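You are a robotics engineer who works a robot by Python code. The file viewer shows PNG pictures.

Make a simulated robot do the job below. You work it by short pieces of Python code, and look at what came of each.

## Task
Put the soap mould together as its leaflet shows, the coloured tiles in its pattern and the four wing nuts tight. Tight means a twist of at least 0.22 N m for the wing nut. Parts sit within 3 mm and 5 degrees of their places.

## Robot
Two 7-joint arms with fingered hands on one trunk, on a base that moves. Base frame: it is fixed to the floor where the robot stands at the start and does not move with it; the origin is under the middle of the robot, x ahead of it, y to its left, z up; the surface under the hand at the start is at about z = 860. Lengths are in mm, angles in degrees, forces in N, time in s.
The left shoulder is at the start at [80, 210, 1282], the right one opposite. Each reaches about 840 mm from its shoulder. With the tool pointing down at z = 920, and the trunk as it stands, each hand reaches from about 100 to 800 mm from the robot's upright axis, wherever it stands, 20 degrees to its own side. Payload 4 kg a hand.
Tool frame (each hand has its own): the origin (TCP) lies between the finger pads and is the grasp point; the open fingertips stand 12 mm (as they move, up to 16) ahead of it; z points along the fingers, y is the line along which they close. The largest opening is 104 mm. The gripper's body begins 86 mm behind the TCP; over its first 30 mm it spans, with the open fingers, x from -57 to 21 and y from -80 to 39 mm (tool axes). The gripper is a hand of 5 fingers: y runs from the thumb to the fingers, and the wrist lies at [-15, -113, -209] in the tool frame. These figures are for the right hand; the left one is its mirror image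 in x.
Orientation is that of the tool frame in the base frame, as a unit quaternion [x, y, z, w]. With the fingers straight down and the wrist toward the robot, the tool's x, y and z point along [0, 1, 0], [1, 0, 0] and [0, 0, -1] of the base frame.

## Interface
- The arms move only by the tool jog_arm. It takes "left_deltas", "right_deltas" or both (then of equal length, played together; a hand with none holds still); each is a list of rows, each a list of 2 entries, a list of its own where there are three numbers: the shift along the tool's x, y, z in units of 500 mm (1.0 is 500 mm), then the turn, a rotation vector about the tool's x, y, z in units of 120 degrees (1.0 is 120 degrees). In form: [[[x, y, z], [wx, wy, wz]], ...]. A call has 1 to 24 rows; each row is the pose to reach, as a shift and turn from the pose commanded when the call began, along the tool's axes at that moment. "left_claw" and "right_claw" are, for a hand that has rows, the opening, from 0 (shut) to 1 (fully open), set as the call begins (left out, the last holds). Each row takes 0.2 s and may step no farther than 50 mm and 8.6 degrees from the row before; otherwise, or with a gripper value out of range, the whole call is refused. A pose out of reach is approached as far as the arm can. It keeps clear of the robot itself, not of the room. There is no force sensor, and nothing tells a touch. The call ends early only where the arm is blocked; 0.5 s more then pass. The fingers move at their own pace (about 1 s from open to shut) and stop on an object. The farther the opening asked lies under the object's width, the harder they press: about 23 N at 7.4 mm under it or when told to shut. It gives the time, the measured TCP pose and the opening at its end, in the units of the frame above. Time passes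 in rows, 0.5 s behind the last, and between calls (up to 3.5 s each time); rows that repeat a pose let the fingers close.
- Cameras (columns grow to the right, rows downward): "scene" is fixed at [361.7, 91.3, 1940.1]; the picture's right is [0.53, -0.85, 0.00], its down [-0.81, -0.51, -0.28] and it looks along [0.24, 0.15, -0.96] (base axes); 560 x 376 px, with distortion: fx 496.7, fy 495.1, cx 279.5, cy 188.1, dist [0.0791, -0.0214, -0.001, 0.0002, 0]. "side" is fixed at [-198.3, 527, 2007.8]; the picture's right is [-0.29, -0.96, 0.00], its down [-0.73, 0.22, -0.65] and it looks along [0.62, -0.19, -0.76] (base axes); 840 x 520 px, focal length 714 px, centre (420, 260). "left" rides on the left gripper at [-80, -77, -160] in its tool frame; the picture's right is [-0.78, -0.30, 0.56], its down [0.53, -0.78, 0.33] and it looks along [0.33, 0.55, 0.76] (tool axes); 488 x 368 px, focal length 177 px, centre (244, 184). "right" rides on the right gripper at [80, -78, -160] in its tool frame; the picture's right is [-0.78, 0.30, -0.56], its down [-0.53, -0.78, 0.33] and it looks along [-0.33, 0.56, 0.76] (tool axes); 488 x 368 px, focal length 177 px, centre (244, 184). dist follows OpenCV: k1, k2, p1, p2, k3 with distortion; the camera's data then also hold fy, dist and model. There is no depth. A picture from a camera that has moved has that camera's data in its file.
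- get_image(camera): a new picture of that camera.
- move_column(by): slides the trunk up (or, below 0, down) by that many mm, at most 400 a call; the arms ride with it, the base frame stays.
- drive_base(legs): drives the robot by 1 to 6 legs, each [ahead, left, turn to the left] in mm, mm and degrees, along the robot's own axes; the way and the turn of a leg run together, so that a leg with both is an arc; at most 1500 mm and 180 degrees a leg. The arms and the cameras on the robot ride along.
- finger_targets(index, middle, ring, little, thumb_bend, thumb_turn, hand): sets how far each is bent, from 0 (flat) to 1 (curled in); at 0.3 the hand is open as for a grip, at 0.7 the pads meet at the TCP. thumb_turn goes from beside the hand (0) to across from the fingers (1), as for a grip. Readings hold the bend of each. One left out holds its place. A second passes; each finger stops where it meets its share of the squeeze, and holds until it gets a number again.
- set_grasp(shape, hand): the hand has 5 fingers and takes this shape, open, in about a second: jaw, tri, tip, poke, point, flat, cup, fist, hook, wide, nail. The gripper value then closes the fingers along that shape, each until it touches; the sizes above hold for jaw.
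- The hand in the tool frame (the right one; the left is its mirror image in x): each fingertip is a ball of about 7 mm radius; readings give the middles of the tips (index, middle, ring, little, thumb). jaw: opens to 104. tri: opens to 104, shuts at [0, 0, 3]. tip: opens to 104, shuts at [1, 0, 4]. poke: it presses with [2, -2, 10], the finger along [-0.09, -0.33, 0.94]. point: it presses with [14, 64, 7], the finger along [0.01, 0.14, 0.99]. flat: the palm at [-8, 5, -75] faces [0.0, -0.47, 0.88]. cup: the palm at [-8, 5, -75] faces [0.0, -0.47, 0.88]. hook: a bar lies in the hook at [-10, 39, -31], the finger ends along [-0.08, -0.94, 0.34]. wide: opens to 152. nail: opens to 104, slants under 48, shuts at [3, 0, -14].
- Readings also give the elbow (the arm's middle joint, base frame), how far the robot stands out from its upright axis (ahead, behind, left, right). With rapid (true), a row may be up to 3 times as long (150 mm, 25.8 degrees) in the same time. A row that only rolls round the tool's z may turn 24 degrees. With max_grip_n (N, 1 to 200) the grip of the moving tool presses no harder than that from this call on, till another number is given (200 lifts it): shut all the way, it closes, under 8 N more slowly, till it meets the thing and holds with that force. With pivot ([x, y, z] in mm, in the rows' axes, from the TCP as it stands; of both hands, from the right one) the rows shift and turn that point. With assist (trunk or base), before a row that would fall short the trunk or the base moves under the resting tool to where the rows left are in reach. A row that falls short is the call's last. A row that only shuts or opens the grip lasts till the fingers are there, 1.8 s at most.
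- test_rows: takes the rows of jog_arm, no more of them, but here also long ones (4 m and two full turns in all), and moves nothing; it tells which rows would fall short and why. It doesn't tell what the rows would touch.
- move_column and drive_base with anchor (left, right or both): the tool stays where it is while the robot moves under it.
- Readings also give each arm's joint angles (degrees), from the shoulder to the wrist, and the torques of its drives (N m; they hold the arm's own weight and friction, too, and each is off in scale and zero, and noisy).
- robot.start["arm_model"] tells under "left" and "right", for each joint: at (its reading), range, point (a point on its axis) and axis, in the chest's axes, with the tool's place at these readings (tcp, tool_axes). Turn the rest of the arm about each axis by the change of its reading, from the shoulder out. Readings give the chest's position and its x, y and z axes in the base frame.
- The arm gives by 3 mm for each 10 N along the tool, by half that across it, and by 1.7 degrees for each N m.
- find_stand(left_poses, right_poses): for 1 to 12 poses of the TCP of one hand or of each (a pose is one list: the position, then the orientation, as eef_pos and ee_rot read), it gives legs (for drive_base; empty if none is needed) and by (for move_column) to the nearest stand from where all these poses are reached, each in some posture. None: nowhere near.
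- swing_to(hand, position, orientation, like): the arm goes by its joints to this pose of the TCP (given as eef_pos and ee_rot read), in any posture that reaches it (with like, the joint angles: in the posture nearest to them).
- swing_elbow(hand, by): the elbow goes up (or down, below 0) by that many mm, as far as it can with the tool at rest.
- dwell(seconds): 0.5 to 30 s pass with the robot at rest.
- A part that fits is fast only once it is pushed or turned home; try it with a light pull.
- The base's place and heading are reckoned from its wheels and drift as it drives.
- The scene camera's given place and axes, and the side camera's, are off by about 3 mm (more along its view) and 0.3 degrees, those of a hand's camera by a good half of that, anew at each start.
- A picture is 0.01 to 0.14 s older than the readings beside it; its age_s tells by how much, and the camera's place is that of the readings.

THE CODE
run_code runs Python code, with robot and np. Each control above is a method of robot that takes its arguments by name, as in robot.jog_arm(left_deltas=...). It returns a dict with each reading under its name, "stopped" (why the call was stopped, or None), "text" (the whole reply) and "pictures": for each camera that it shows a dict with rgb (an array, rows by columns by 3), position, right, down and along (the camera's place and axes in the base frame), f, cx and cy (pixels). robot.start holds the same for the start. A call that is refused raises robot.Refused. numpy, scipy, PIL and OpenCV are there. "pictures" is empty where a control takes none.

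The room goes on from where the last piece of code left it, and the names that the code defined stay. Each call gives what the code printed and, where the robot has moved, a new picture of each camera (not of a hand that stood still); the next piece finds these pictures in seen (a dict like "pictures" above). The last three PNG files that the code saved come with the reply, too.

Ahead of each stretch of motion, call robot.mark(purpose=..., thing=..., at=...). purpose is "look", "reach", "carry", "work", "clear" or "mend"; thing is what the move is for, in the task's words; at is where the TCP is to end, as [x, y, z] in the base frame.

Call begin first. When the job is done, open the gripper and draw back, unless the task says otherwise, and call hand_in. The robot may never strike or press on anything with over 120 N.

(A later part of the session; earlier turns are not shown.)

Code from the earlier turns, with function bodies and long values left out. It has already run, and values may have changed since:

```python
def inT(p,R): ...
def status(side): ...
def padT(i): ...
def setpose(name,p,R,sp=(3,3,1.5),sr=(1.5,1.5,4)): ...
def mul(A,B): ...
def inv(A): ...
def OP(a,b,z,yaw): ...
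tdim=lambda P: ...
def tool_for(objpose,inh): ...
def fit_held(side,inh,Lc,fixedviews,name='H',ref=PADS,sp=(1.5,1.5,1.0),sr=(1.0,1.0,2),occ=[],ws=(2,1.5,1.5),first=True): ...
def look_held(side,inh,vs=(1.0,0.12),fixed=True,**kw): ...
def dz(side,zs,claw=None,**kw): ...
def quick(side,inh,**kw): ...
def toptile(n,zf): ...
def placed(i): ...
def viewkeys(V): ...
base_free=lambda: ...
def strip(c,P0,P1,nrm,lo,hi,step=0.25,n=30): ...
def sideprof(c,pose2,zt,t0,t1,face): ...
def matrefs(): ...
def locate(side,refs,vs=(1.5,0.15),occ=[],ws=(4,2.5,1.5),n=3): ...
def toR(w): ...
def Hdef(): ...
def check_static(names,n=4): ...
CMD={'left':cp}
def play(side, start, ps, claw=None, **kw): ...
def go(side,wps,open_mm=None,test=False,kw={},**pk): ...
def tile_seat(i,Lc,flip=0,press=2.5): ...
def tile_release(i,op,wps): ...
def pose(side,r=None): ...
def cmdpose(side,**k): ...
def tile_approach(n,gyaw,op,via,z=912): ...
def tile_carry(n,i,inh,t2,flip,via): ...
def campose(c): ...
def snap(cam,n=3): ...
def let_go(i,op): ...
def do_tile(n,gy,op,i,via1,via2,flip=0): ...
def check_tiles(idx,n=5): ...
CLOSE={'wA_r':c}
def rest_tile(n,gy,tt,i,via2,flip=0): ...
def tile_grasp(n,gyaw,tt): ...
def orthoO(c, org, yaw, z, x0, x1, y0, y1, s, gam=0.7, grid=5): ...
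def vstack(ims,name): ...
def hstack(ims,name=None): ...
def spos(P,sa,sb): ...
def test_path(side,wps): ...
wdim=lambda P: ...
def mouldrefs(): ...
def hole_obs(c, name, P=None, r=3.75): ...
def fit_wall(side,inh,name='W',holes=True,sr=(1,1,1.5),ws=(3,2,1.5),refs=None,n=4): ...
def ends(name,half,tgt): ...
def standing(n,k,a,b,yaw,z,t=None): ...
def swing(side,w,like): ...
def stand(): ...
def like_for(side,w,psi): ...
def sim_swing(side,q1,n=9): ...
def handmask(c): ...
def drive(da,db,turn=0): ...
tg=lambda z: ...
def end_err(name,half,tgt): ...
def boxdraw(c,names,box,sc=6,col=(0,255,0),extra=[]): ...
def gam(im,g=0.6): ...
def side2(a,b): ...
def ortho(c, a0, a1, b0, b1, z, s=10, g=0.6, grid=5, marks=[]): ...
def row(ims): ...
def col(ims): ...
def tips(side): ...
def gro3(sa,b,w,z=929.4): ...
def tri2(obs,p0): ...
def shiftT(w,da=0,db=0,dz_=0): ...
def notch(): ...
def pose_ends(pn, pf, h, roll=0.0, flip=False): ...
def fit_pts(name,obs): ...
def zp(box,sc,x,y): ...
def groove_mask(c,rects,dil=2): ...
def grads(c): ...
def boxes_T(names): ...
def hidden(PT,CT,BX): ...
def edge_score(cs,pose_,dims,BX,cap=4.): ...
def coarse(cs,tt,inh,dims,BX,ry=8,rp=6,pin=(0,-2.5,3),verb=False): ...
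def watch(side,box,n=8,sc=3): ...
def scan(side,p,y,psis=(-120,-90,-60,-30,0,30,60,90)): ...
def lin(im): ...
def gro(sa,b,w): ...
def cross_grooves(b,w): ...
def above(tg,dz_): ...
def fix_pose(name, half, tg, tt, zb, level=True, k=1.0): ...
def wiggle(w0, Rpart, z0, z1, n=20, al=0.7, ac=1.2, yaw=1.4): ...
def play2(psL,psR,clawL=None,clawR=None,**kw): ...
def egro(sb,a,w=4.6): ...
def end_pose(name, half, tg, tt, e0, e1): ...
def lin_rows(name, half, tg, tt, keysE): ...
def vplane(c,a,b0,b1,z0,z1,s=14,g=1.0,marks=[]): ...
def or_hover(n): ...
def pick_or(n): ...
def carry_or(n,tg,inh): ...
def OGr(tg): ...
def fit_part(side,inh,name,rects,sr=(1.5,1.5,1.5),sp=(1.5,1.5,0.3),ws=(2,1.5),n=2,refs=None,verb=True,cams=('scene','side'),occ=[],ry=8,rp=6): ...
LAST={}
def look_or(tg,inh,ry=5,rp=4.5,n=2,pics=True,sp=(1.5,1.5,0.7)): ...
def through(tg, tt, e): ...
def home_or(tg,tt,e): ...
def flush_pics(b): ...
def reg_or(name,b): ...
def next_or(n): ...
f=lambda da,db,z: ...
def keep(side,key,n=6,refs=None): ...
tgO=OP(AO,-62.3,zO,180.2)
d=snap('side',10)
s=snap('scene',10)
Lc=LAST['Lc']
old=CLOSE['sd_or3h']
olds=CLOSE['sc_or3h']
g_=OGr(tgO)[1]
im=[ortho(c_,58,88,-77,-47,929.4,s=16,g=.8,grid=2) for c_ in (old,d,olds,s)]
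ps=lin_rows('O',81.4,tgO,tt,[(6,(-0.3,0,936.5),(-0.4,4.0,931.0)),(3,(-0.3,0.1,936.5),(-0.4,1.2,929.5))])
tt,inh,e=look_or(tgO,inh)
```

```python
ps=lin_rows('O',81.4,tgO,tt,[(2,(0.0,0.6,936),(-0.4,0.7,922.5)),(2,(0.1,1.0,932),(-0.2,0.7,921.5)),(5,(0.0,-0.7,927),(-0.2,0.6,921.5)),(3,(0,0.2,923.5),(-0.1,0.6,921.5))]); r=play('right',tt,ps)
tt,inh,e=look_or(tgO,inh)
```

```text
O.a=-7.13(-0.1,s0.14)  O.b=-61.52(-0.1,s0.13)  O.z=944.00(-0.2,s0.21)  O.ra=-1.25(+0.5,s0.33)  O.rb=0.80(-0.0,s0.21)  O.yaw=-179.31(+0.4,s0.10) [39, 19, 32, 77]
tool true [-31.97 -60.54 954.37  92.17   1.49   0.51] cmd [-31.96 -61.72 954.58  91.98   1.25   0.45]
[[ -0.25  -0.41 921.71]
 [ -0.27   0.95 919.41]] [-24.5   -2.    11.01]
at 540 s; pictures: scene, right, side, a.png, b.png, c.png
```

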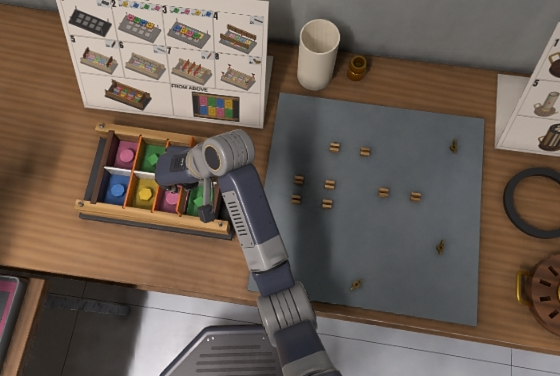

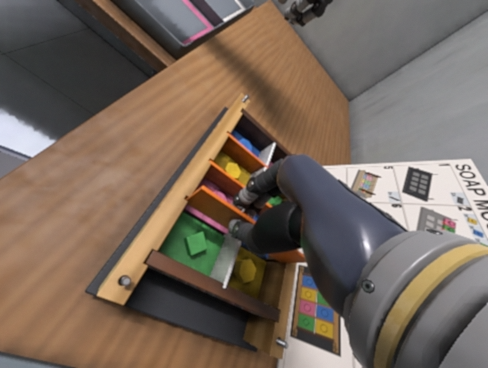

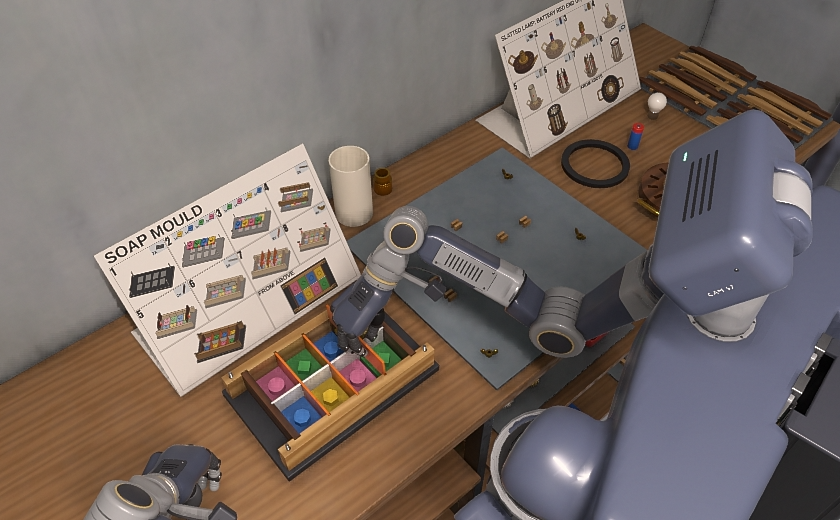

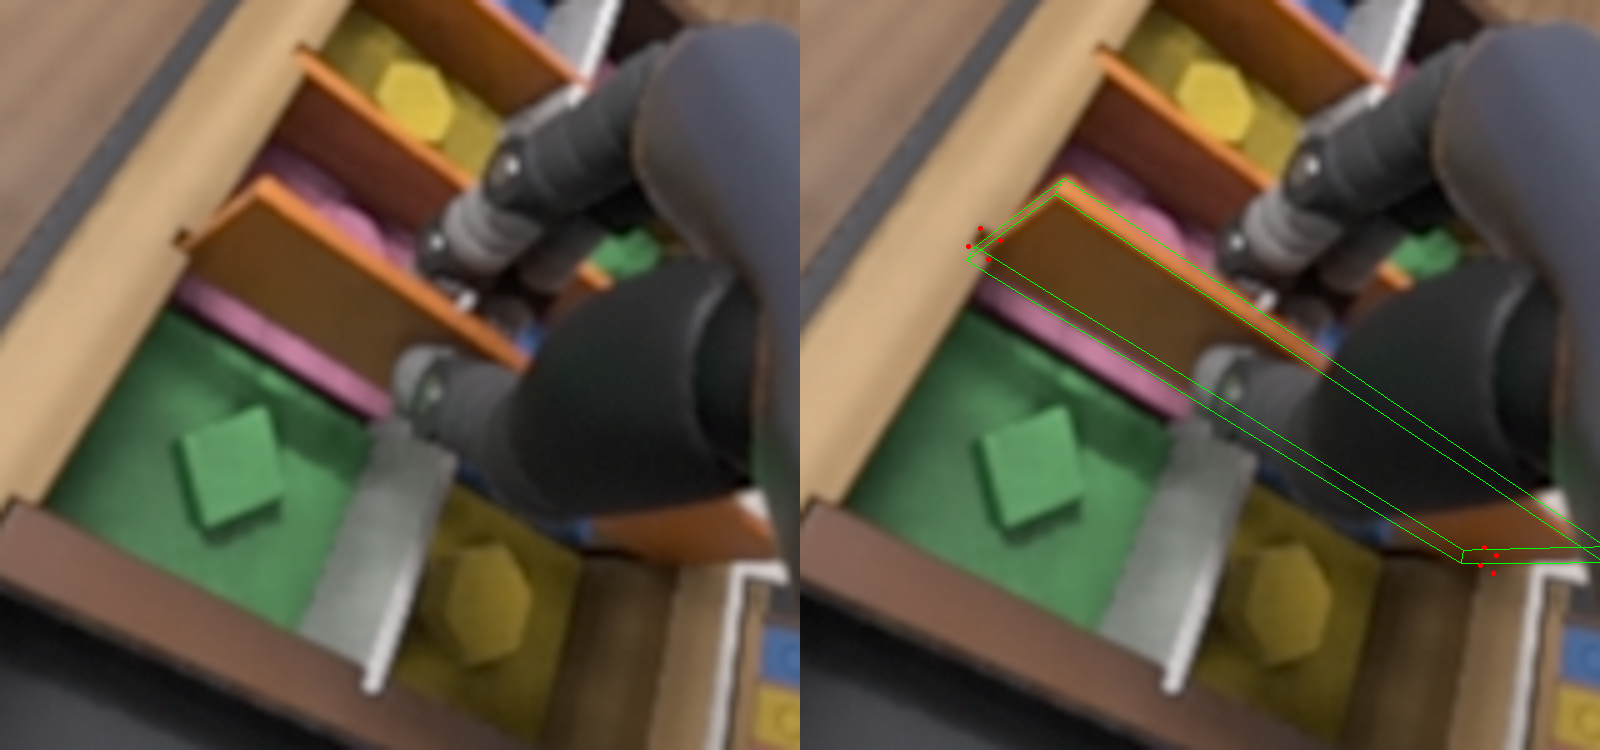

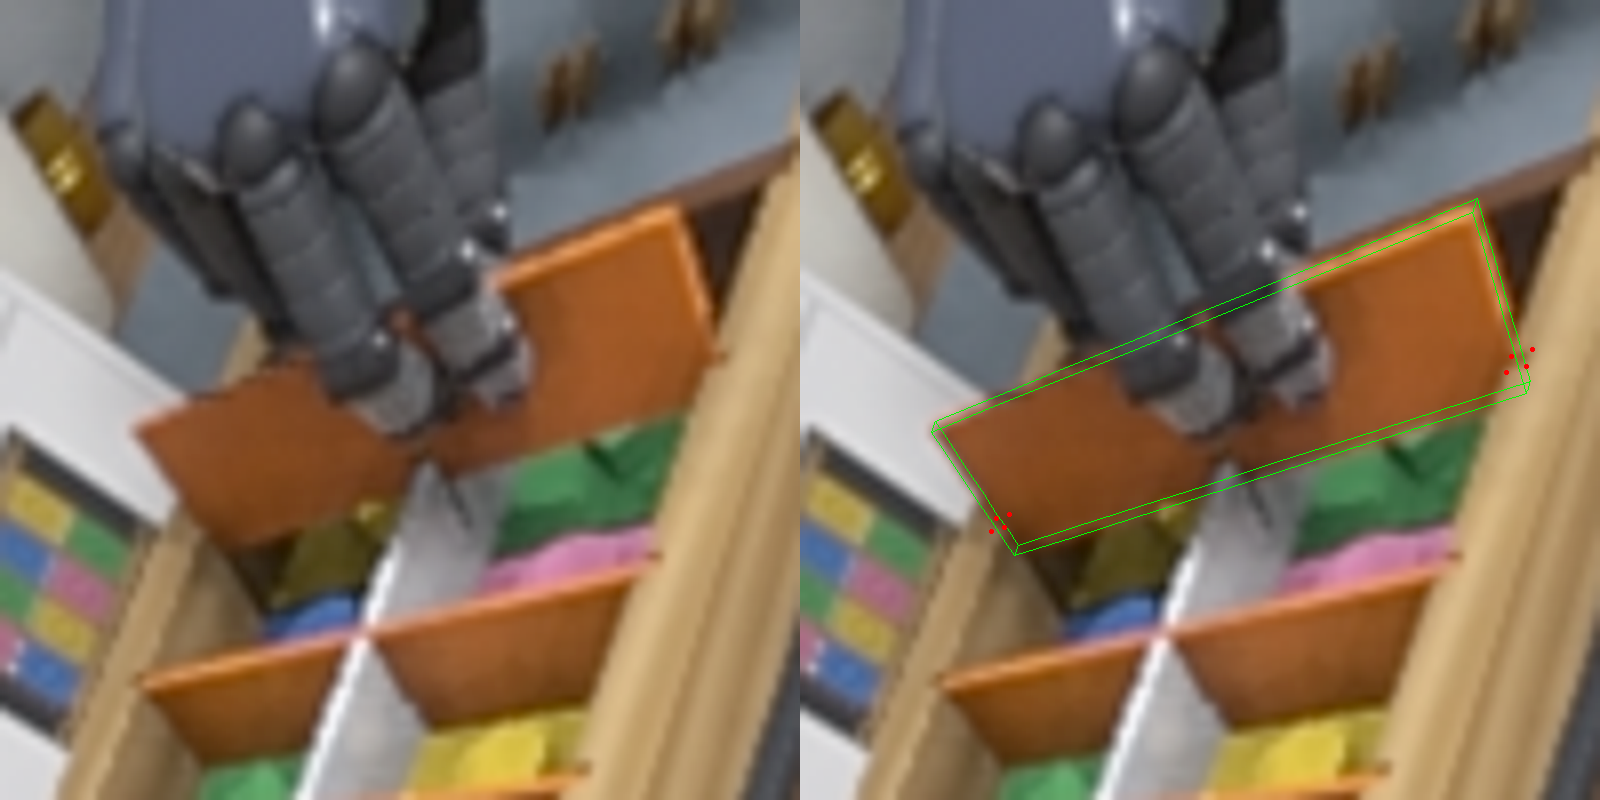

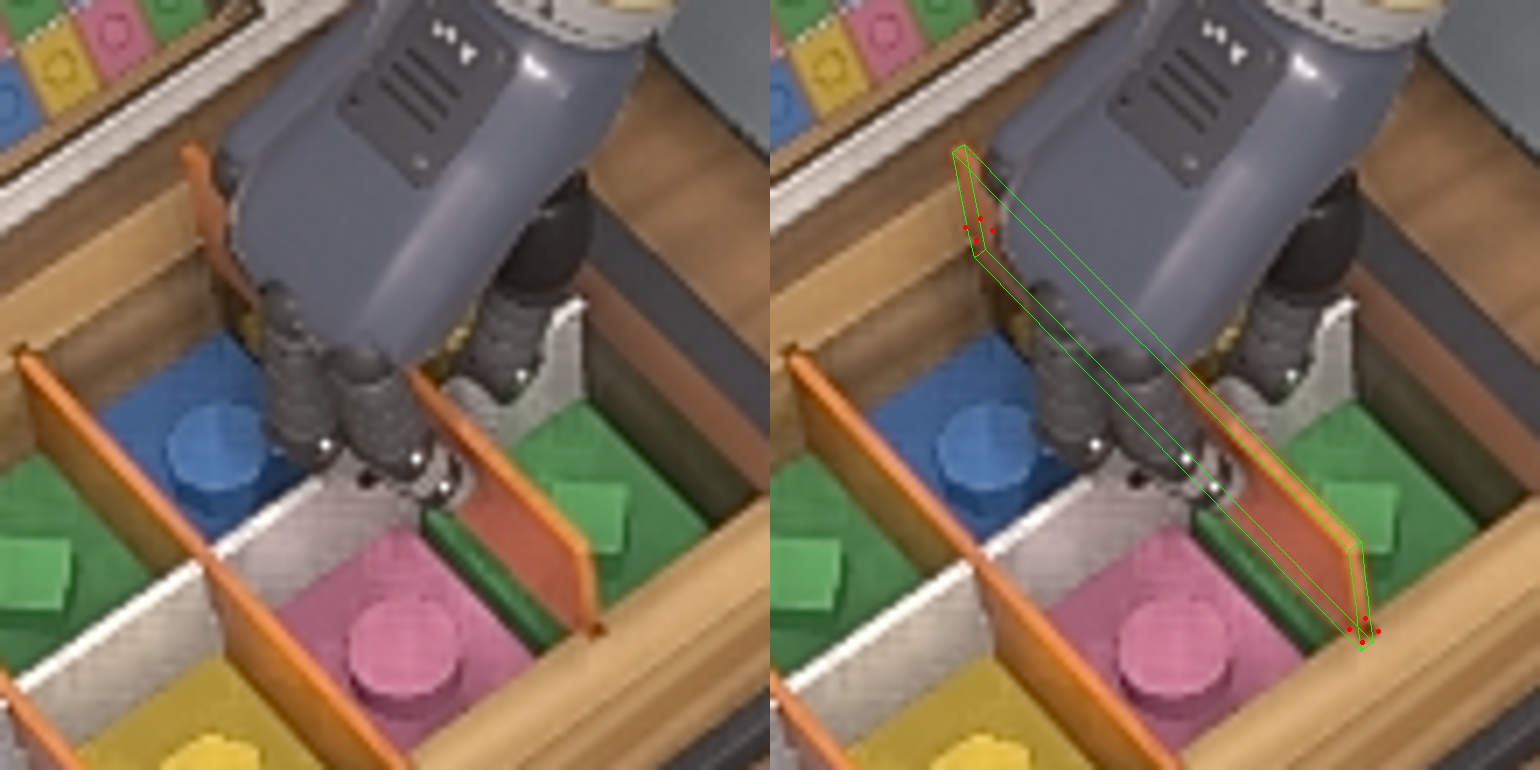

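```python
f=lambda da,db,z:((da,e[0,1]+db,z),(da,e[1,1]+db,z))
ps=lin_rows('O',81.4,tgO,tt,[(5,*f(0.0,-0.5,907)),(3,*f(-0.3,-0.5,904.8)),(3,*f(-1.1,-0.5,903.2)),(2,*f(-0.4,-0.5,901.5))]); r=play('right',tt,ps)
tt,inh,e=look_or(tgO,inh,ry=2,rp=6)
```

```text
O.a=-7.62(+0.1,s0.31)  O.b=-62.01(+0.3,s0.18)  O.z=928.60(+1.2,s0.24)  O.ra=-0.37(+0.8,s0.40)  O.rb=-2.90(-2.9,s0.25)  O.yaw=-179.49(-0.3,s0.15) [18, 19, 16, 56]
tool true [-32.8  -61.18 937.14  92.25   2.41   0.59] cmd [-32.57 -62.22 935.17  91.98   2.06   0.45]
[[  0.88  -0.3  901.08]
 [  0.66   0.59 909.3 ]] [-24.75  -1.89   9.58]
at 543 s; pictures: scene, right, side, a.png, b.png, c.png
```

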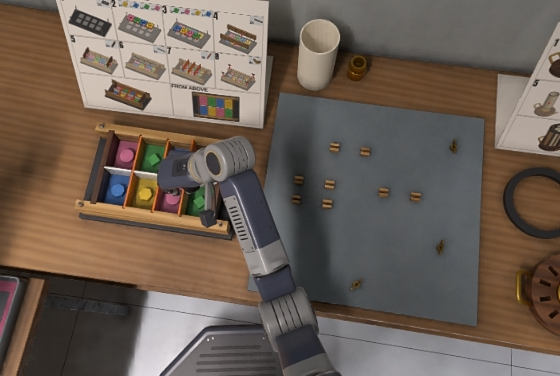

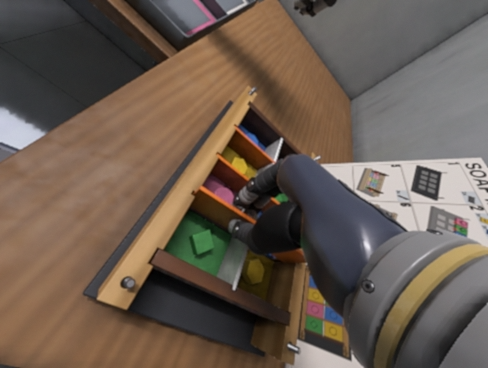

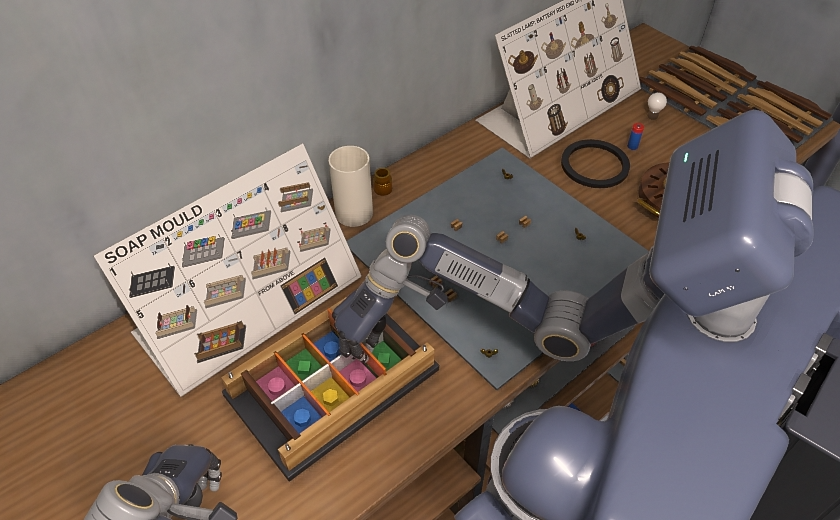

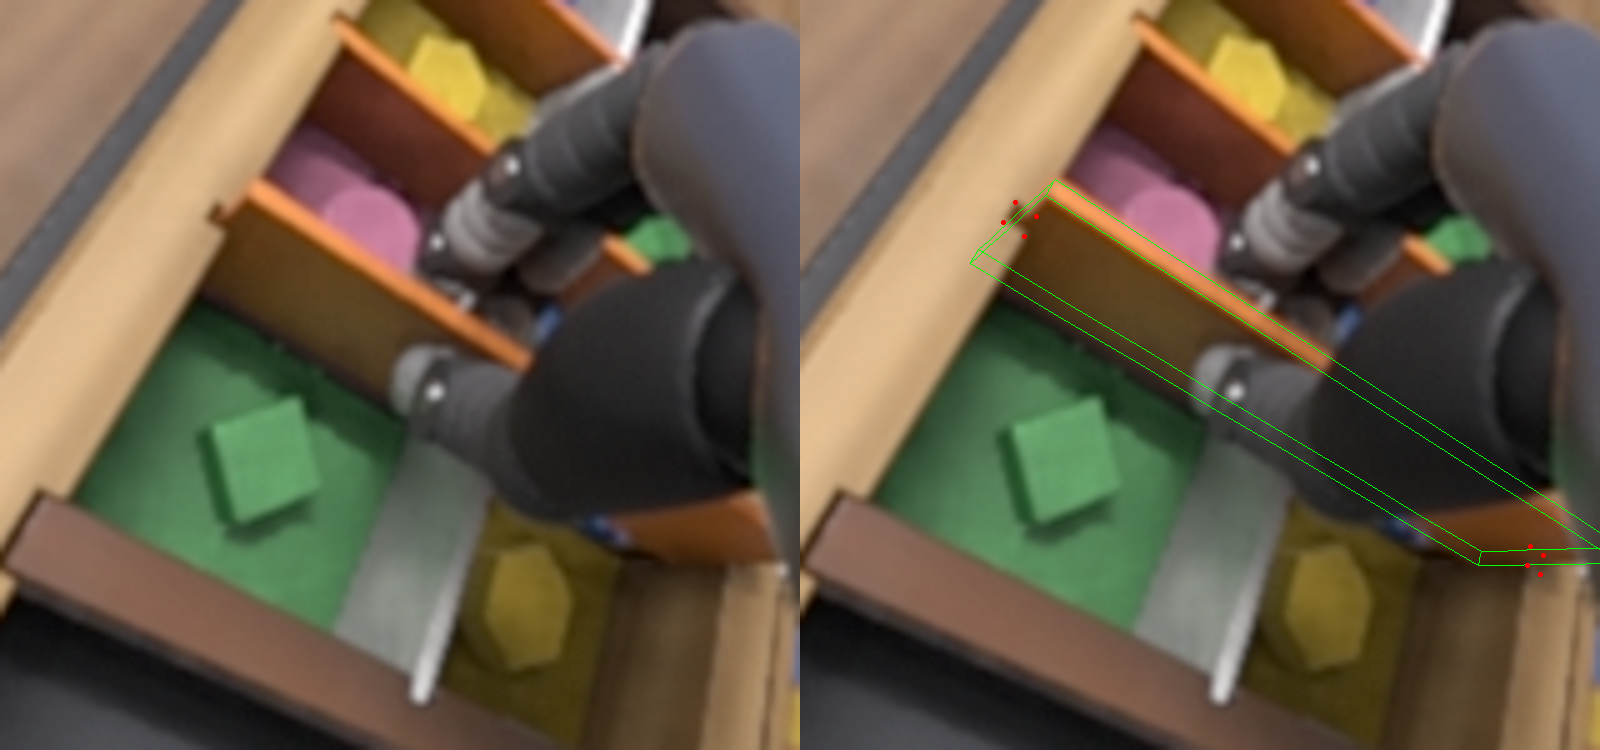

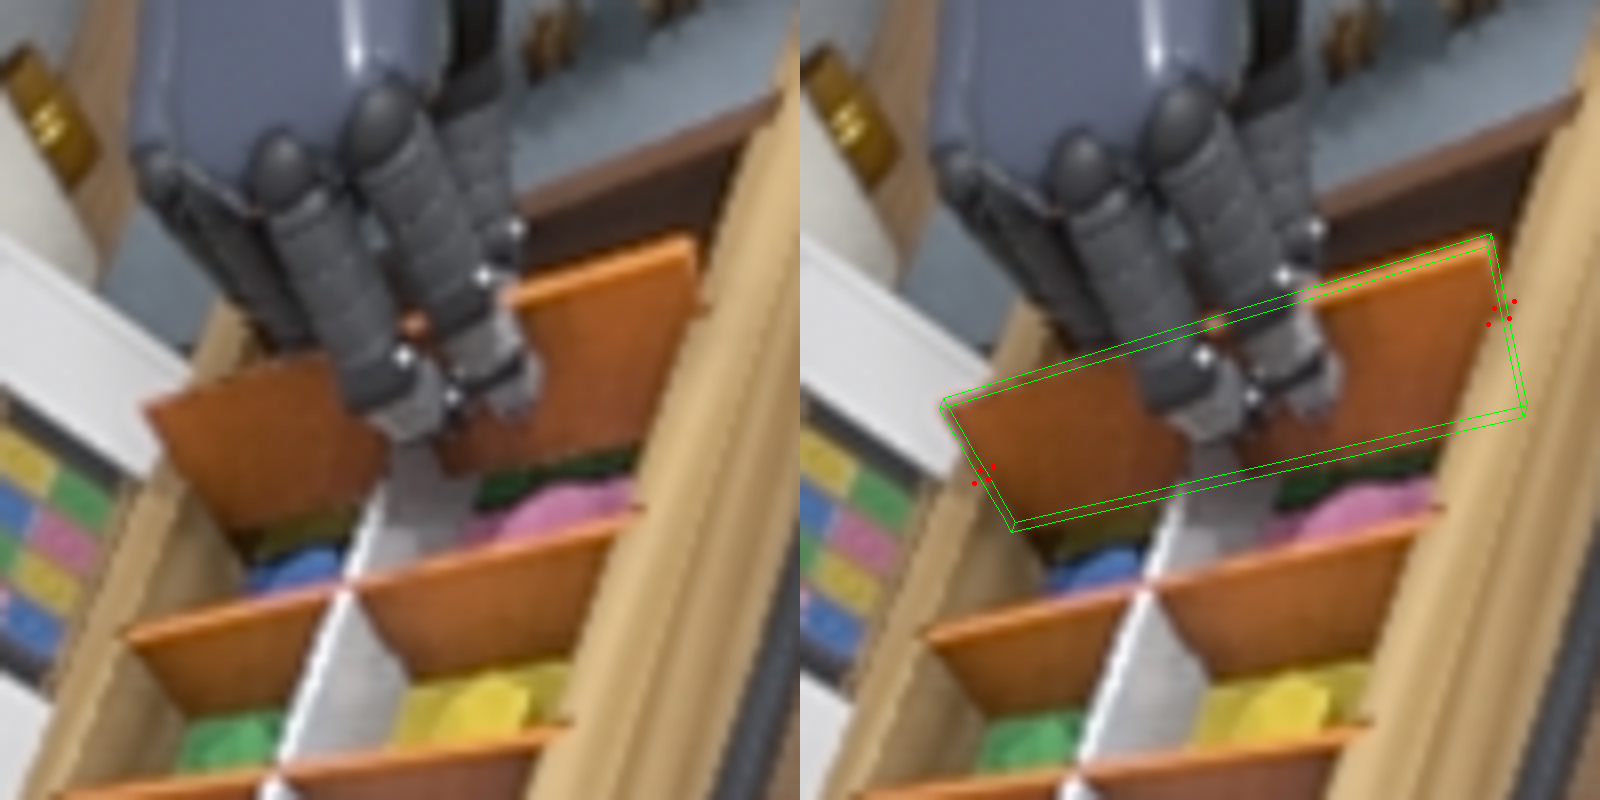

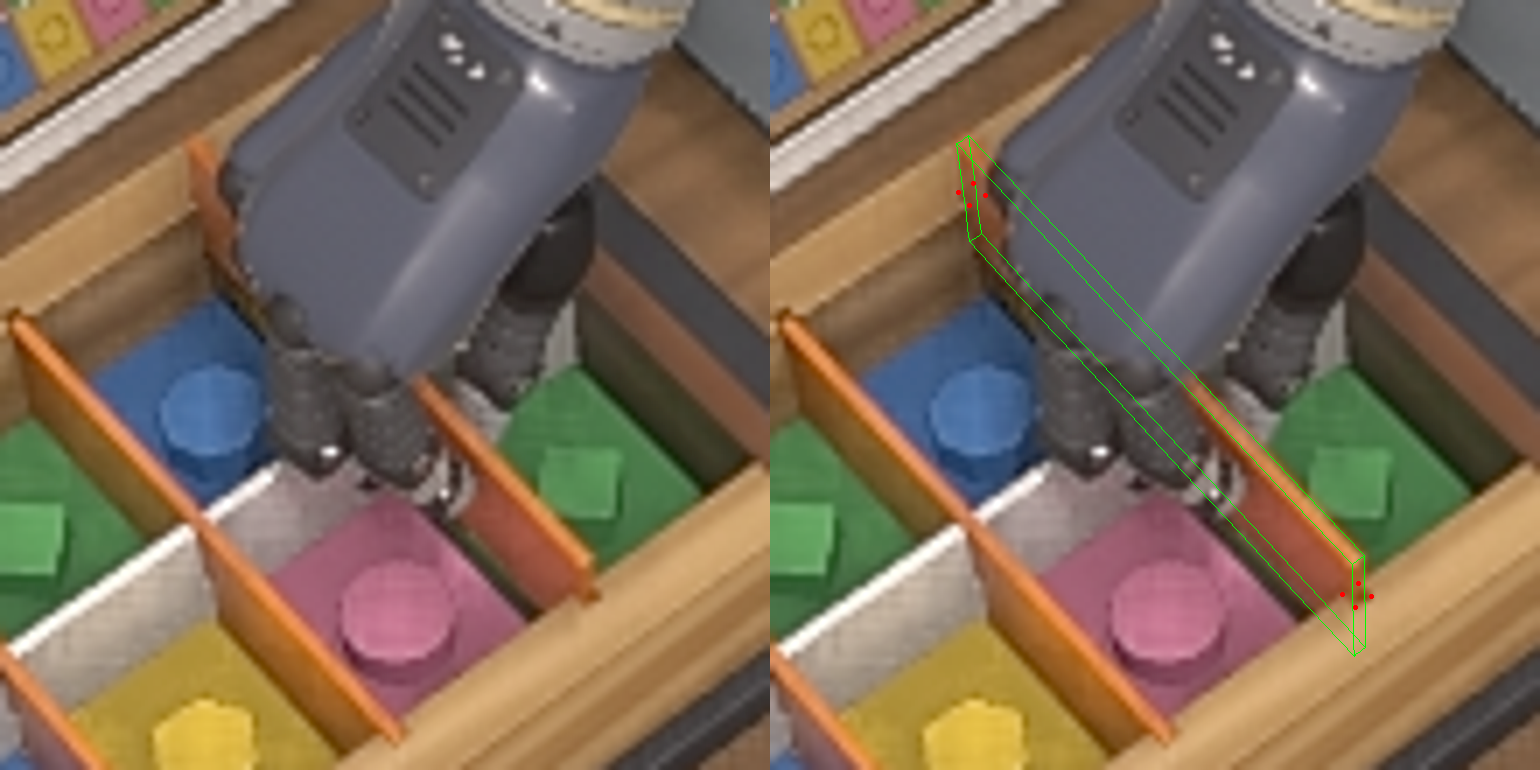

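```python
robot.mark(purpose='mend',thing='orange cross divider',at=[float(x) for x in shiftT(CMD['right'],-0.8,0,-0.8)[0]])
ps=[shiftT(tt,da,db,z) for da,db,z in [(-0.3,0,2.2),(-0.7,-0.1,4.3),(-0.8,-0.1,4.0),(-0.9,-0.1,3.2),(-1.1,-0.2,2.5),(-1.4,-0.2,1.8),(-1.7,-0.2,1.1),(-1.7,-0.2,0.4),(-1.2,-0.1,-0.2),(-0.8,0,-0.8)]]
r=play('right',tt,ps)
tt,inh,e=look_or(tgO,inh,ry=2,rp=6)
```

```text
O.a=-8.55(-0.5,s0.23)  O.b=-61.57(+0.0,s0.19)  O.z=924.62(-1.9,s0.24)  O.ra=-0.07(+0.3,s0.44)  O.rb=1.19(+4.0,s0.25)  O.yaw=-179.15(+0.4,s0.15) [20, 16, 22, 50]
tool true [-33.29 -60.63 934.81  92.15   2.42   0.63] cmd [-33.37 -62.22 934.37  91.98   2.06   0.45]
[[ -1.81  -0.22 902.87]
 [ -1.86   1.61 899.49]] [-24.23  -1.97  11.21]
at 545 s; pictures: scene, side, a.png, b.png, c.png
```

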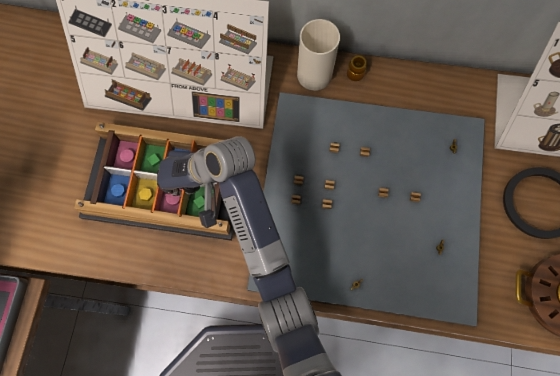

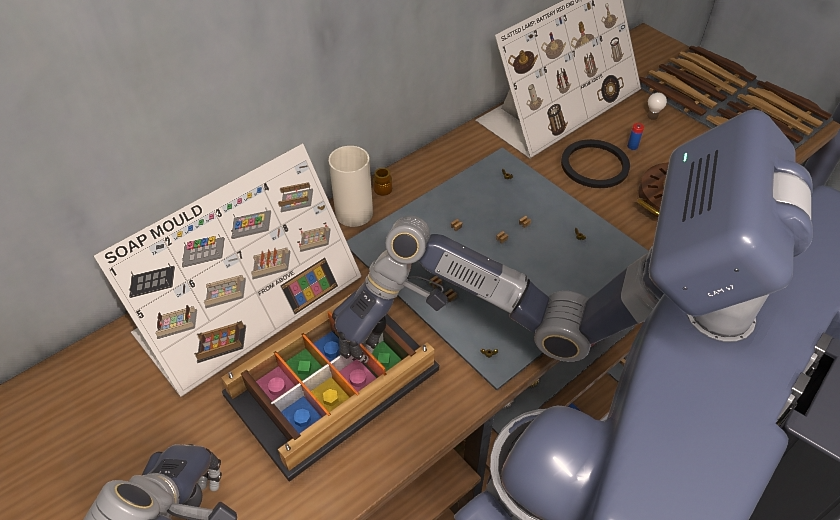

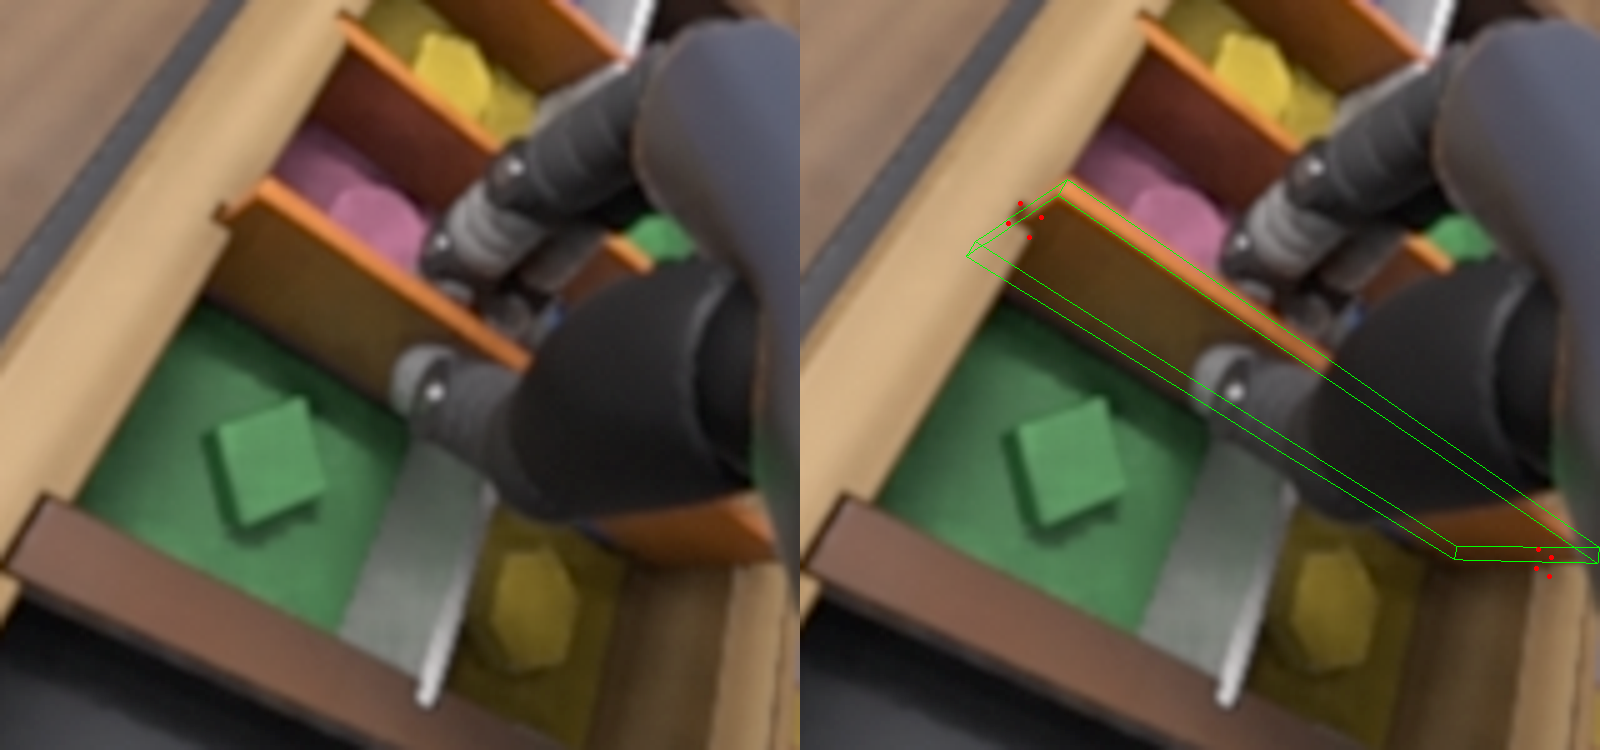

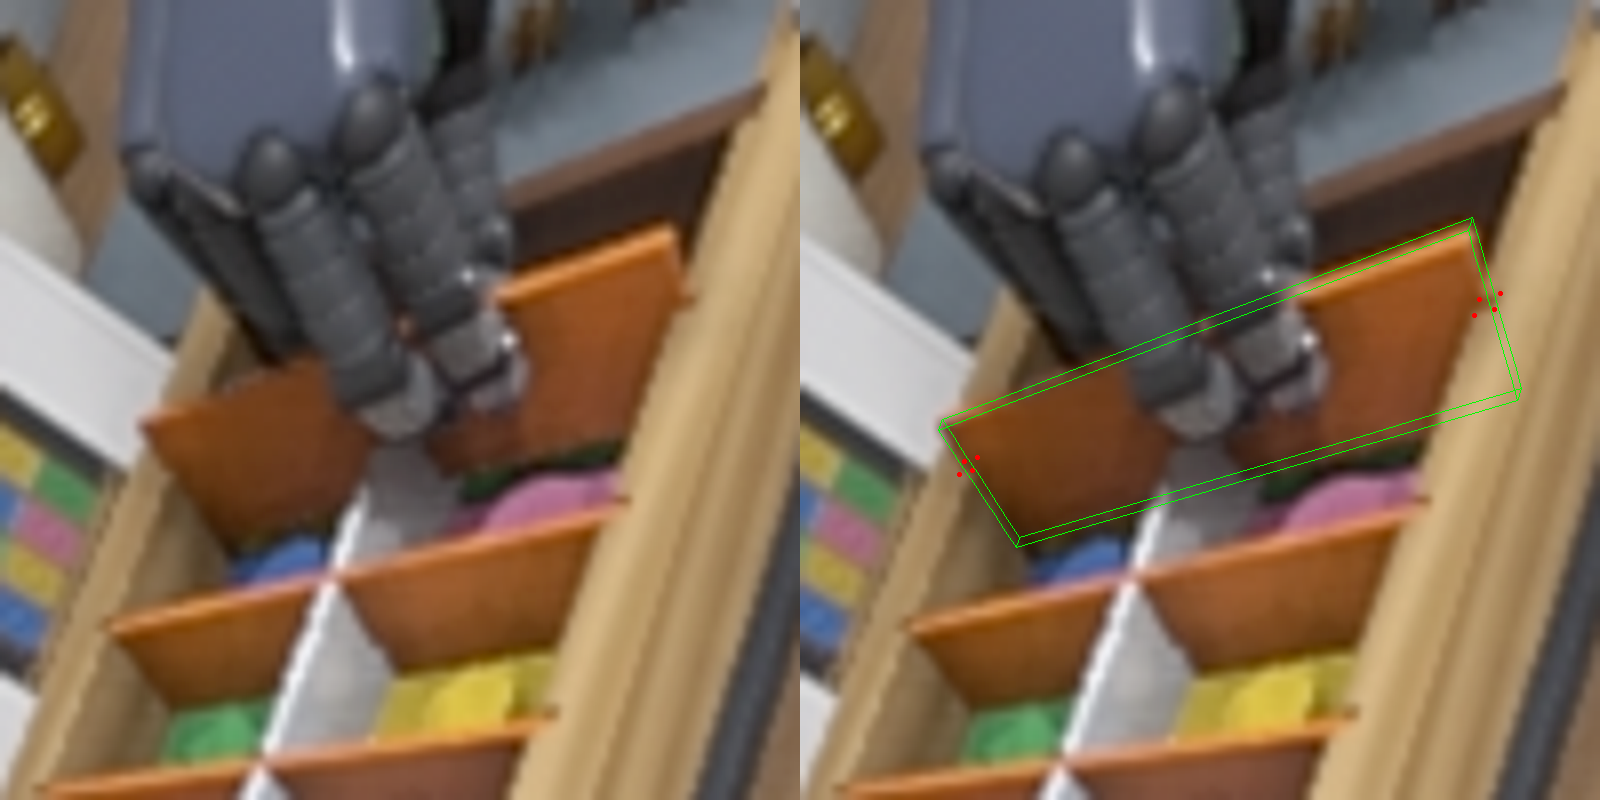

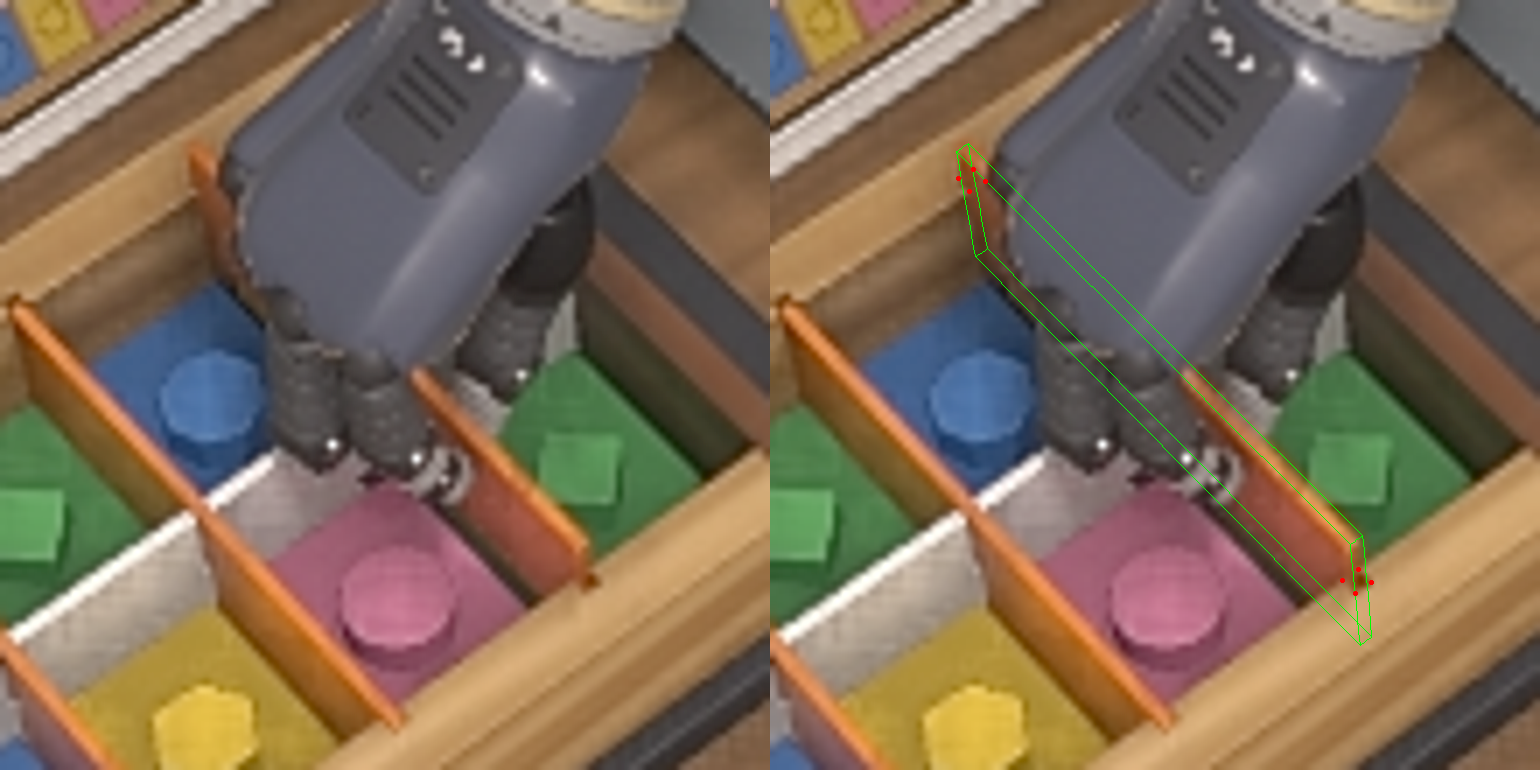

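```python
robot.mark(purpose='carry',thing='orange cross divider',at=[float(x) for x in tool_for(tgO,inh)[0]])
f=lambda z:((-0.8,e[0,1]-0.4,z),(-0.8,e[1,1]-0.6,z))
r=play('right',tt,lin_rows('O',81.4,tgO,tt,[(3,*f(893.5)),(2,*f(890.5)),(4,*f(879.6))]));status('right')
setpose('O',*tgO,sp=(1,1,1),sr=(1,1,1)); flush_pics(-62.2); print(inT(*CMD['right']))
```

```text
t=546.8 right T [-33.15 -62.67 915.2   91.83   3.39   0.63] w 0.0 q [-17.6, 36.2, -2.5, 68.9, 32.7, -83.5, -60.7] elbowT [-271. -323. 1027.] stopped None
median px 0.18 n 322 [('right', 322)]
tool [-32.56 -60.75 914.59  91.75   3.51   0.73]
median px 0.102 n 407 [('left', 407)]
[-33.03 -62.7  912.28  91.92   3.25   0.46]
at 547 s; pictures: scene, right, side, a.png, b.png, c.png
```

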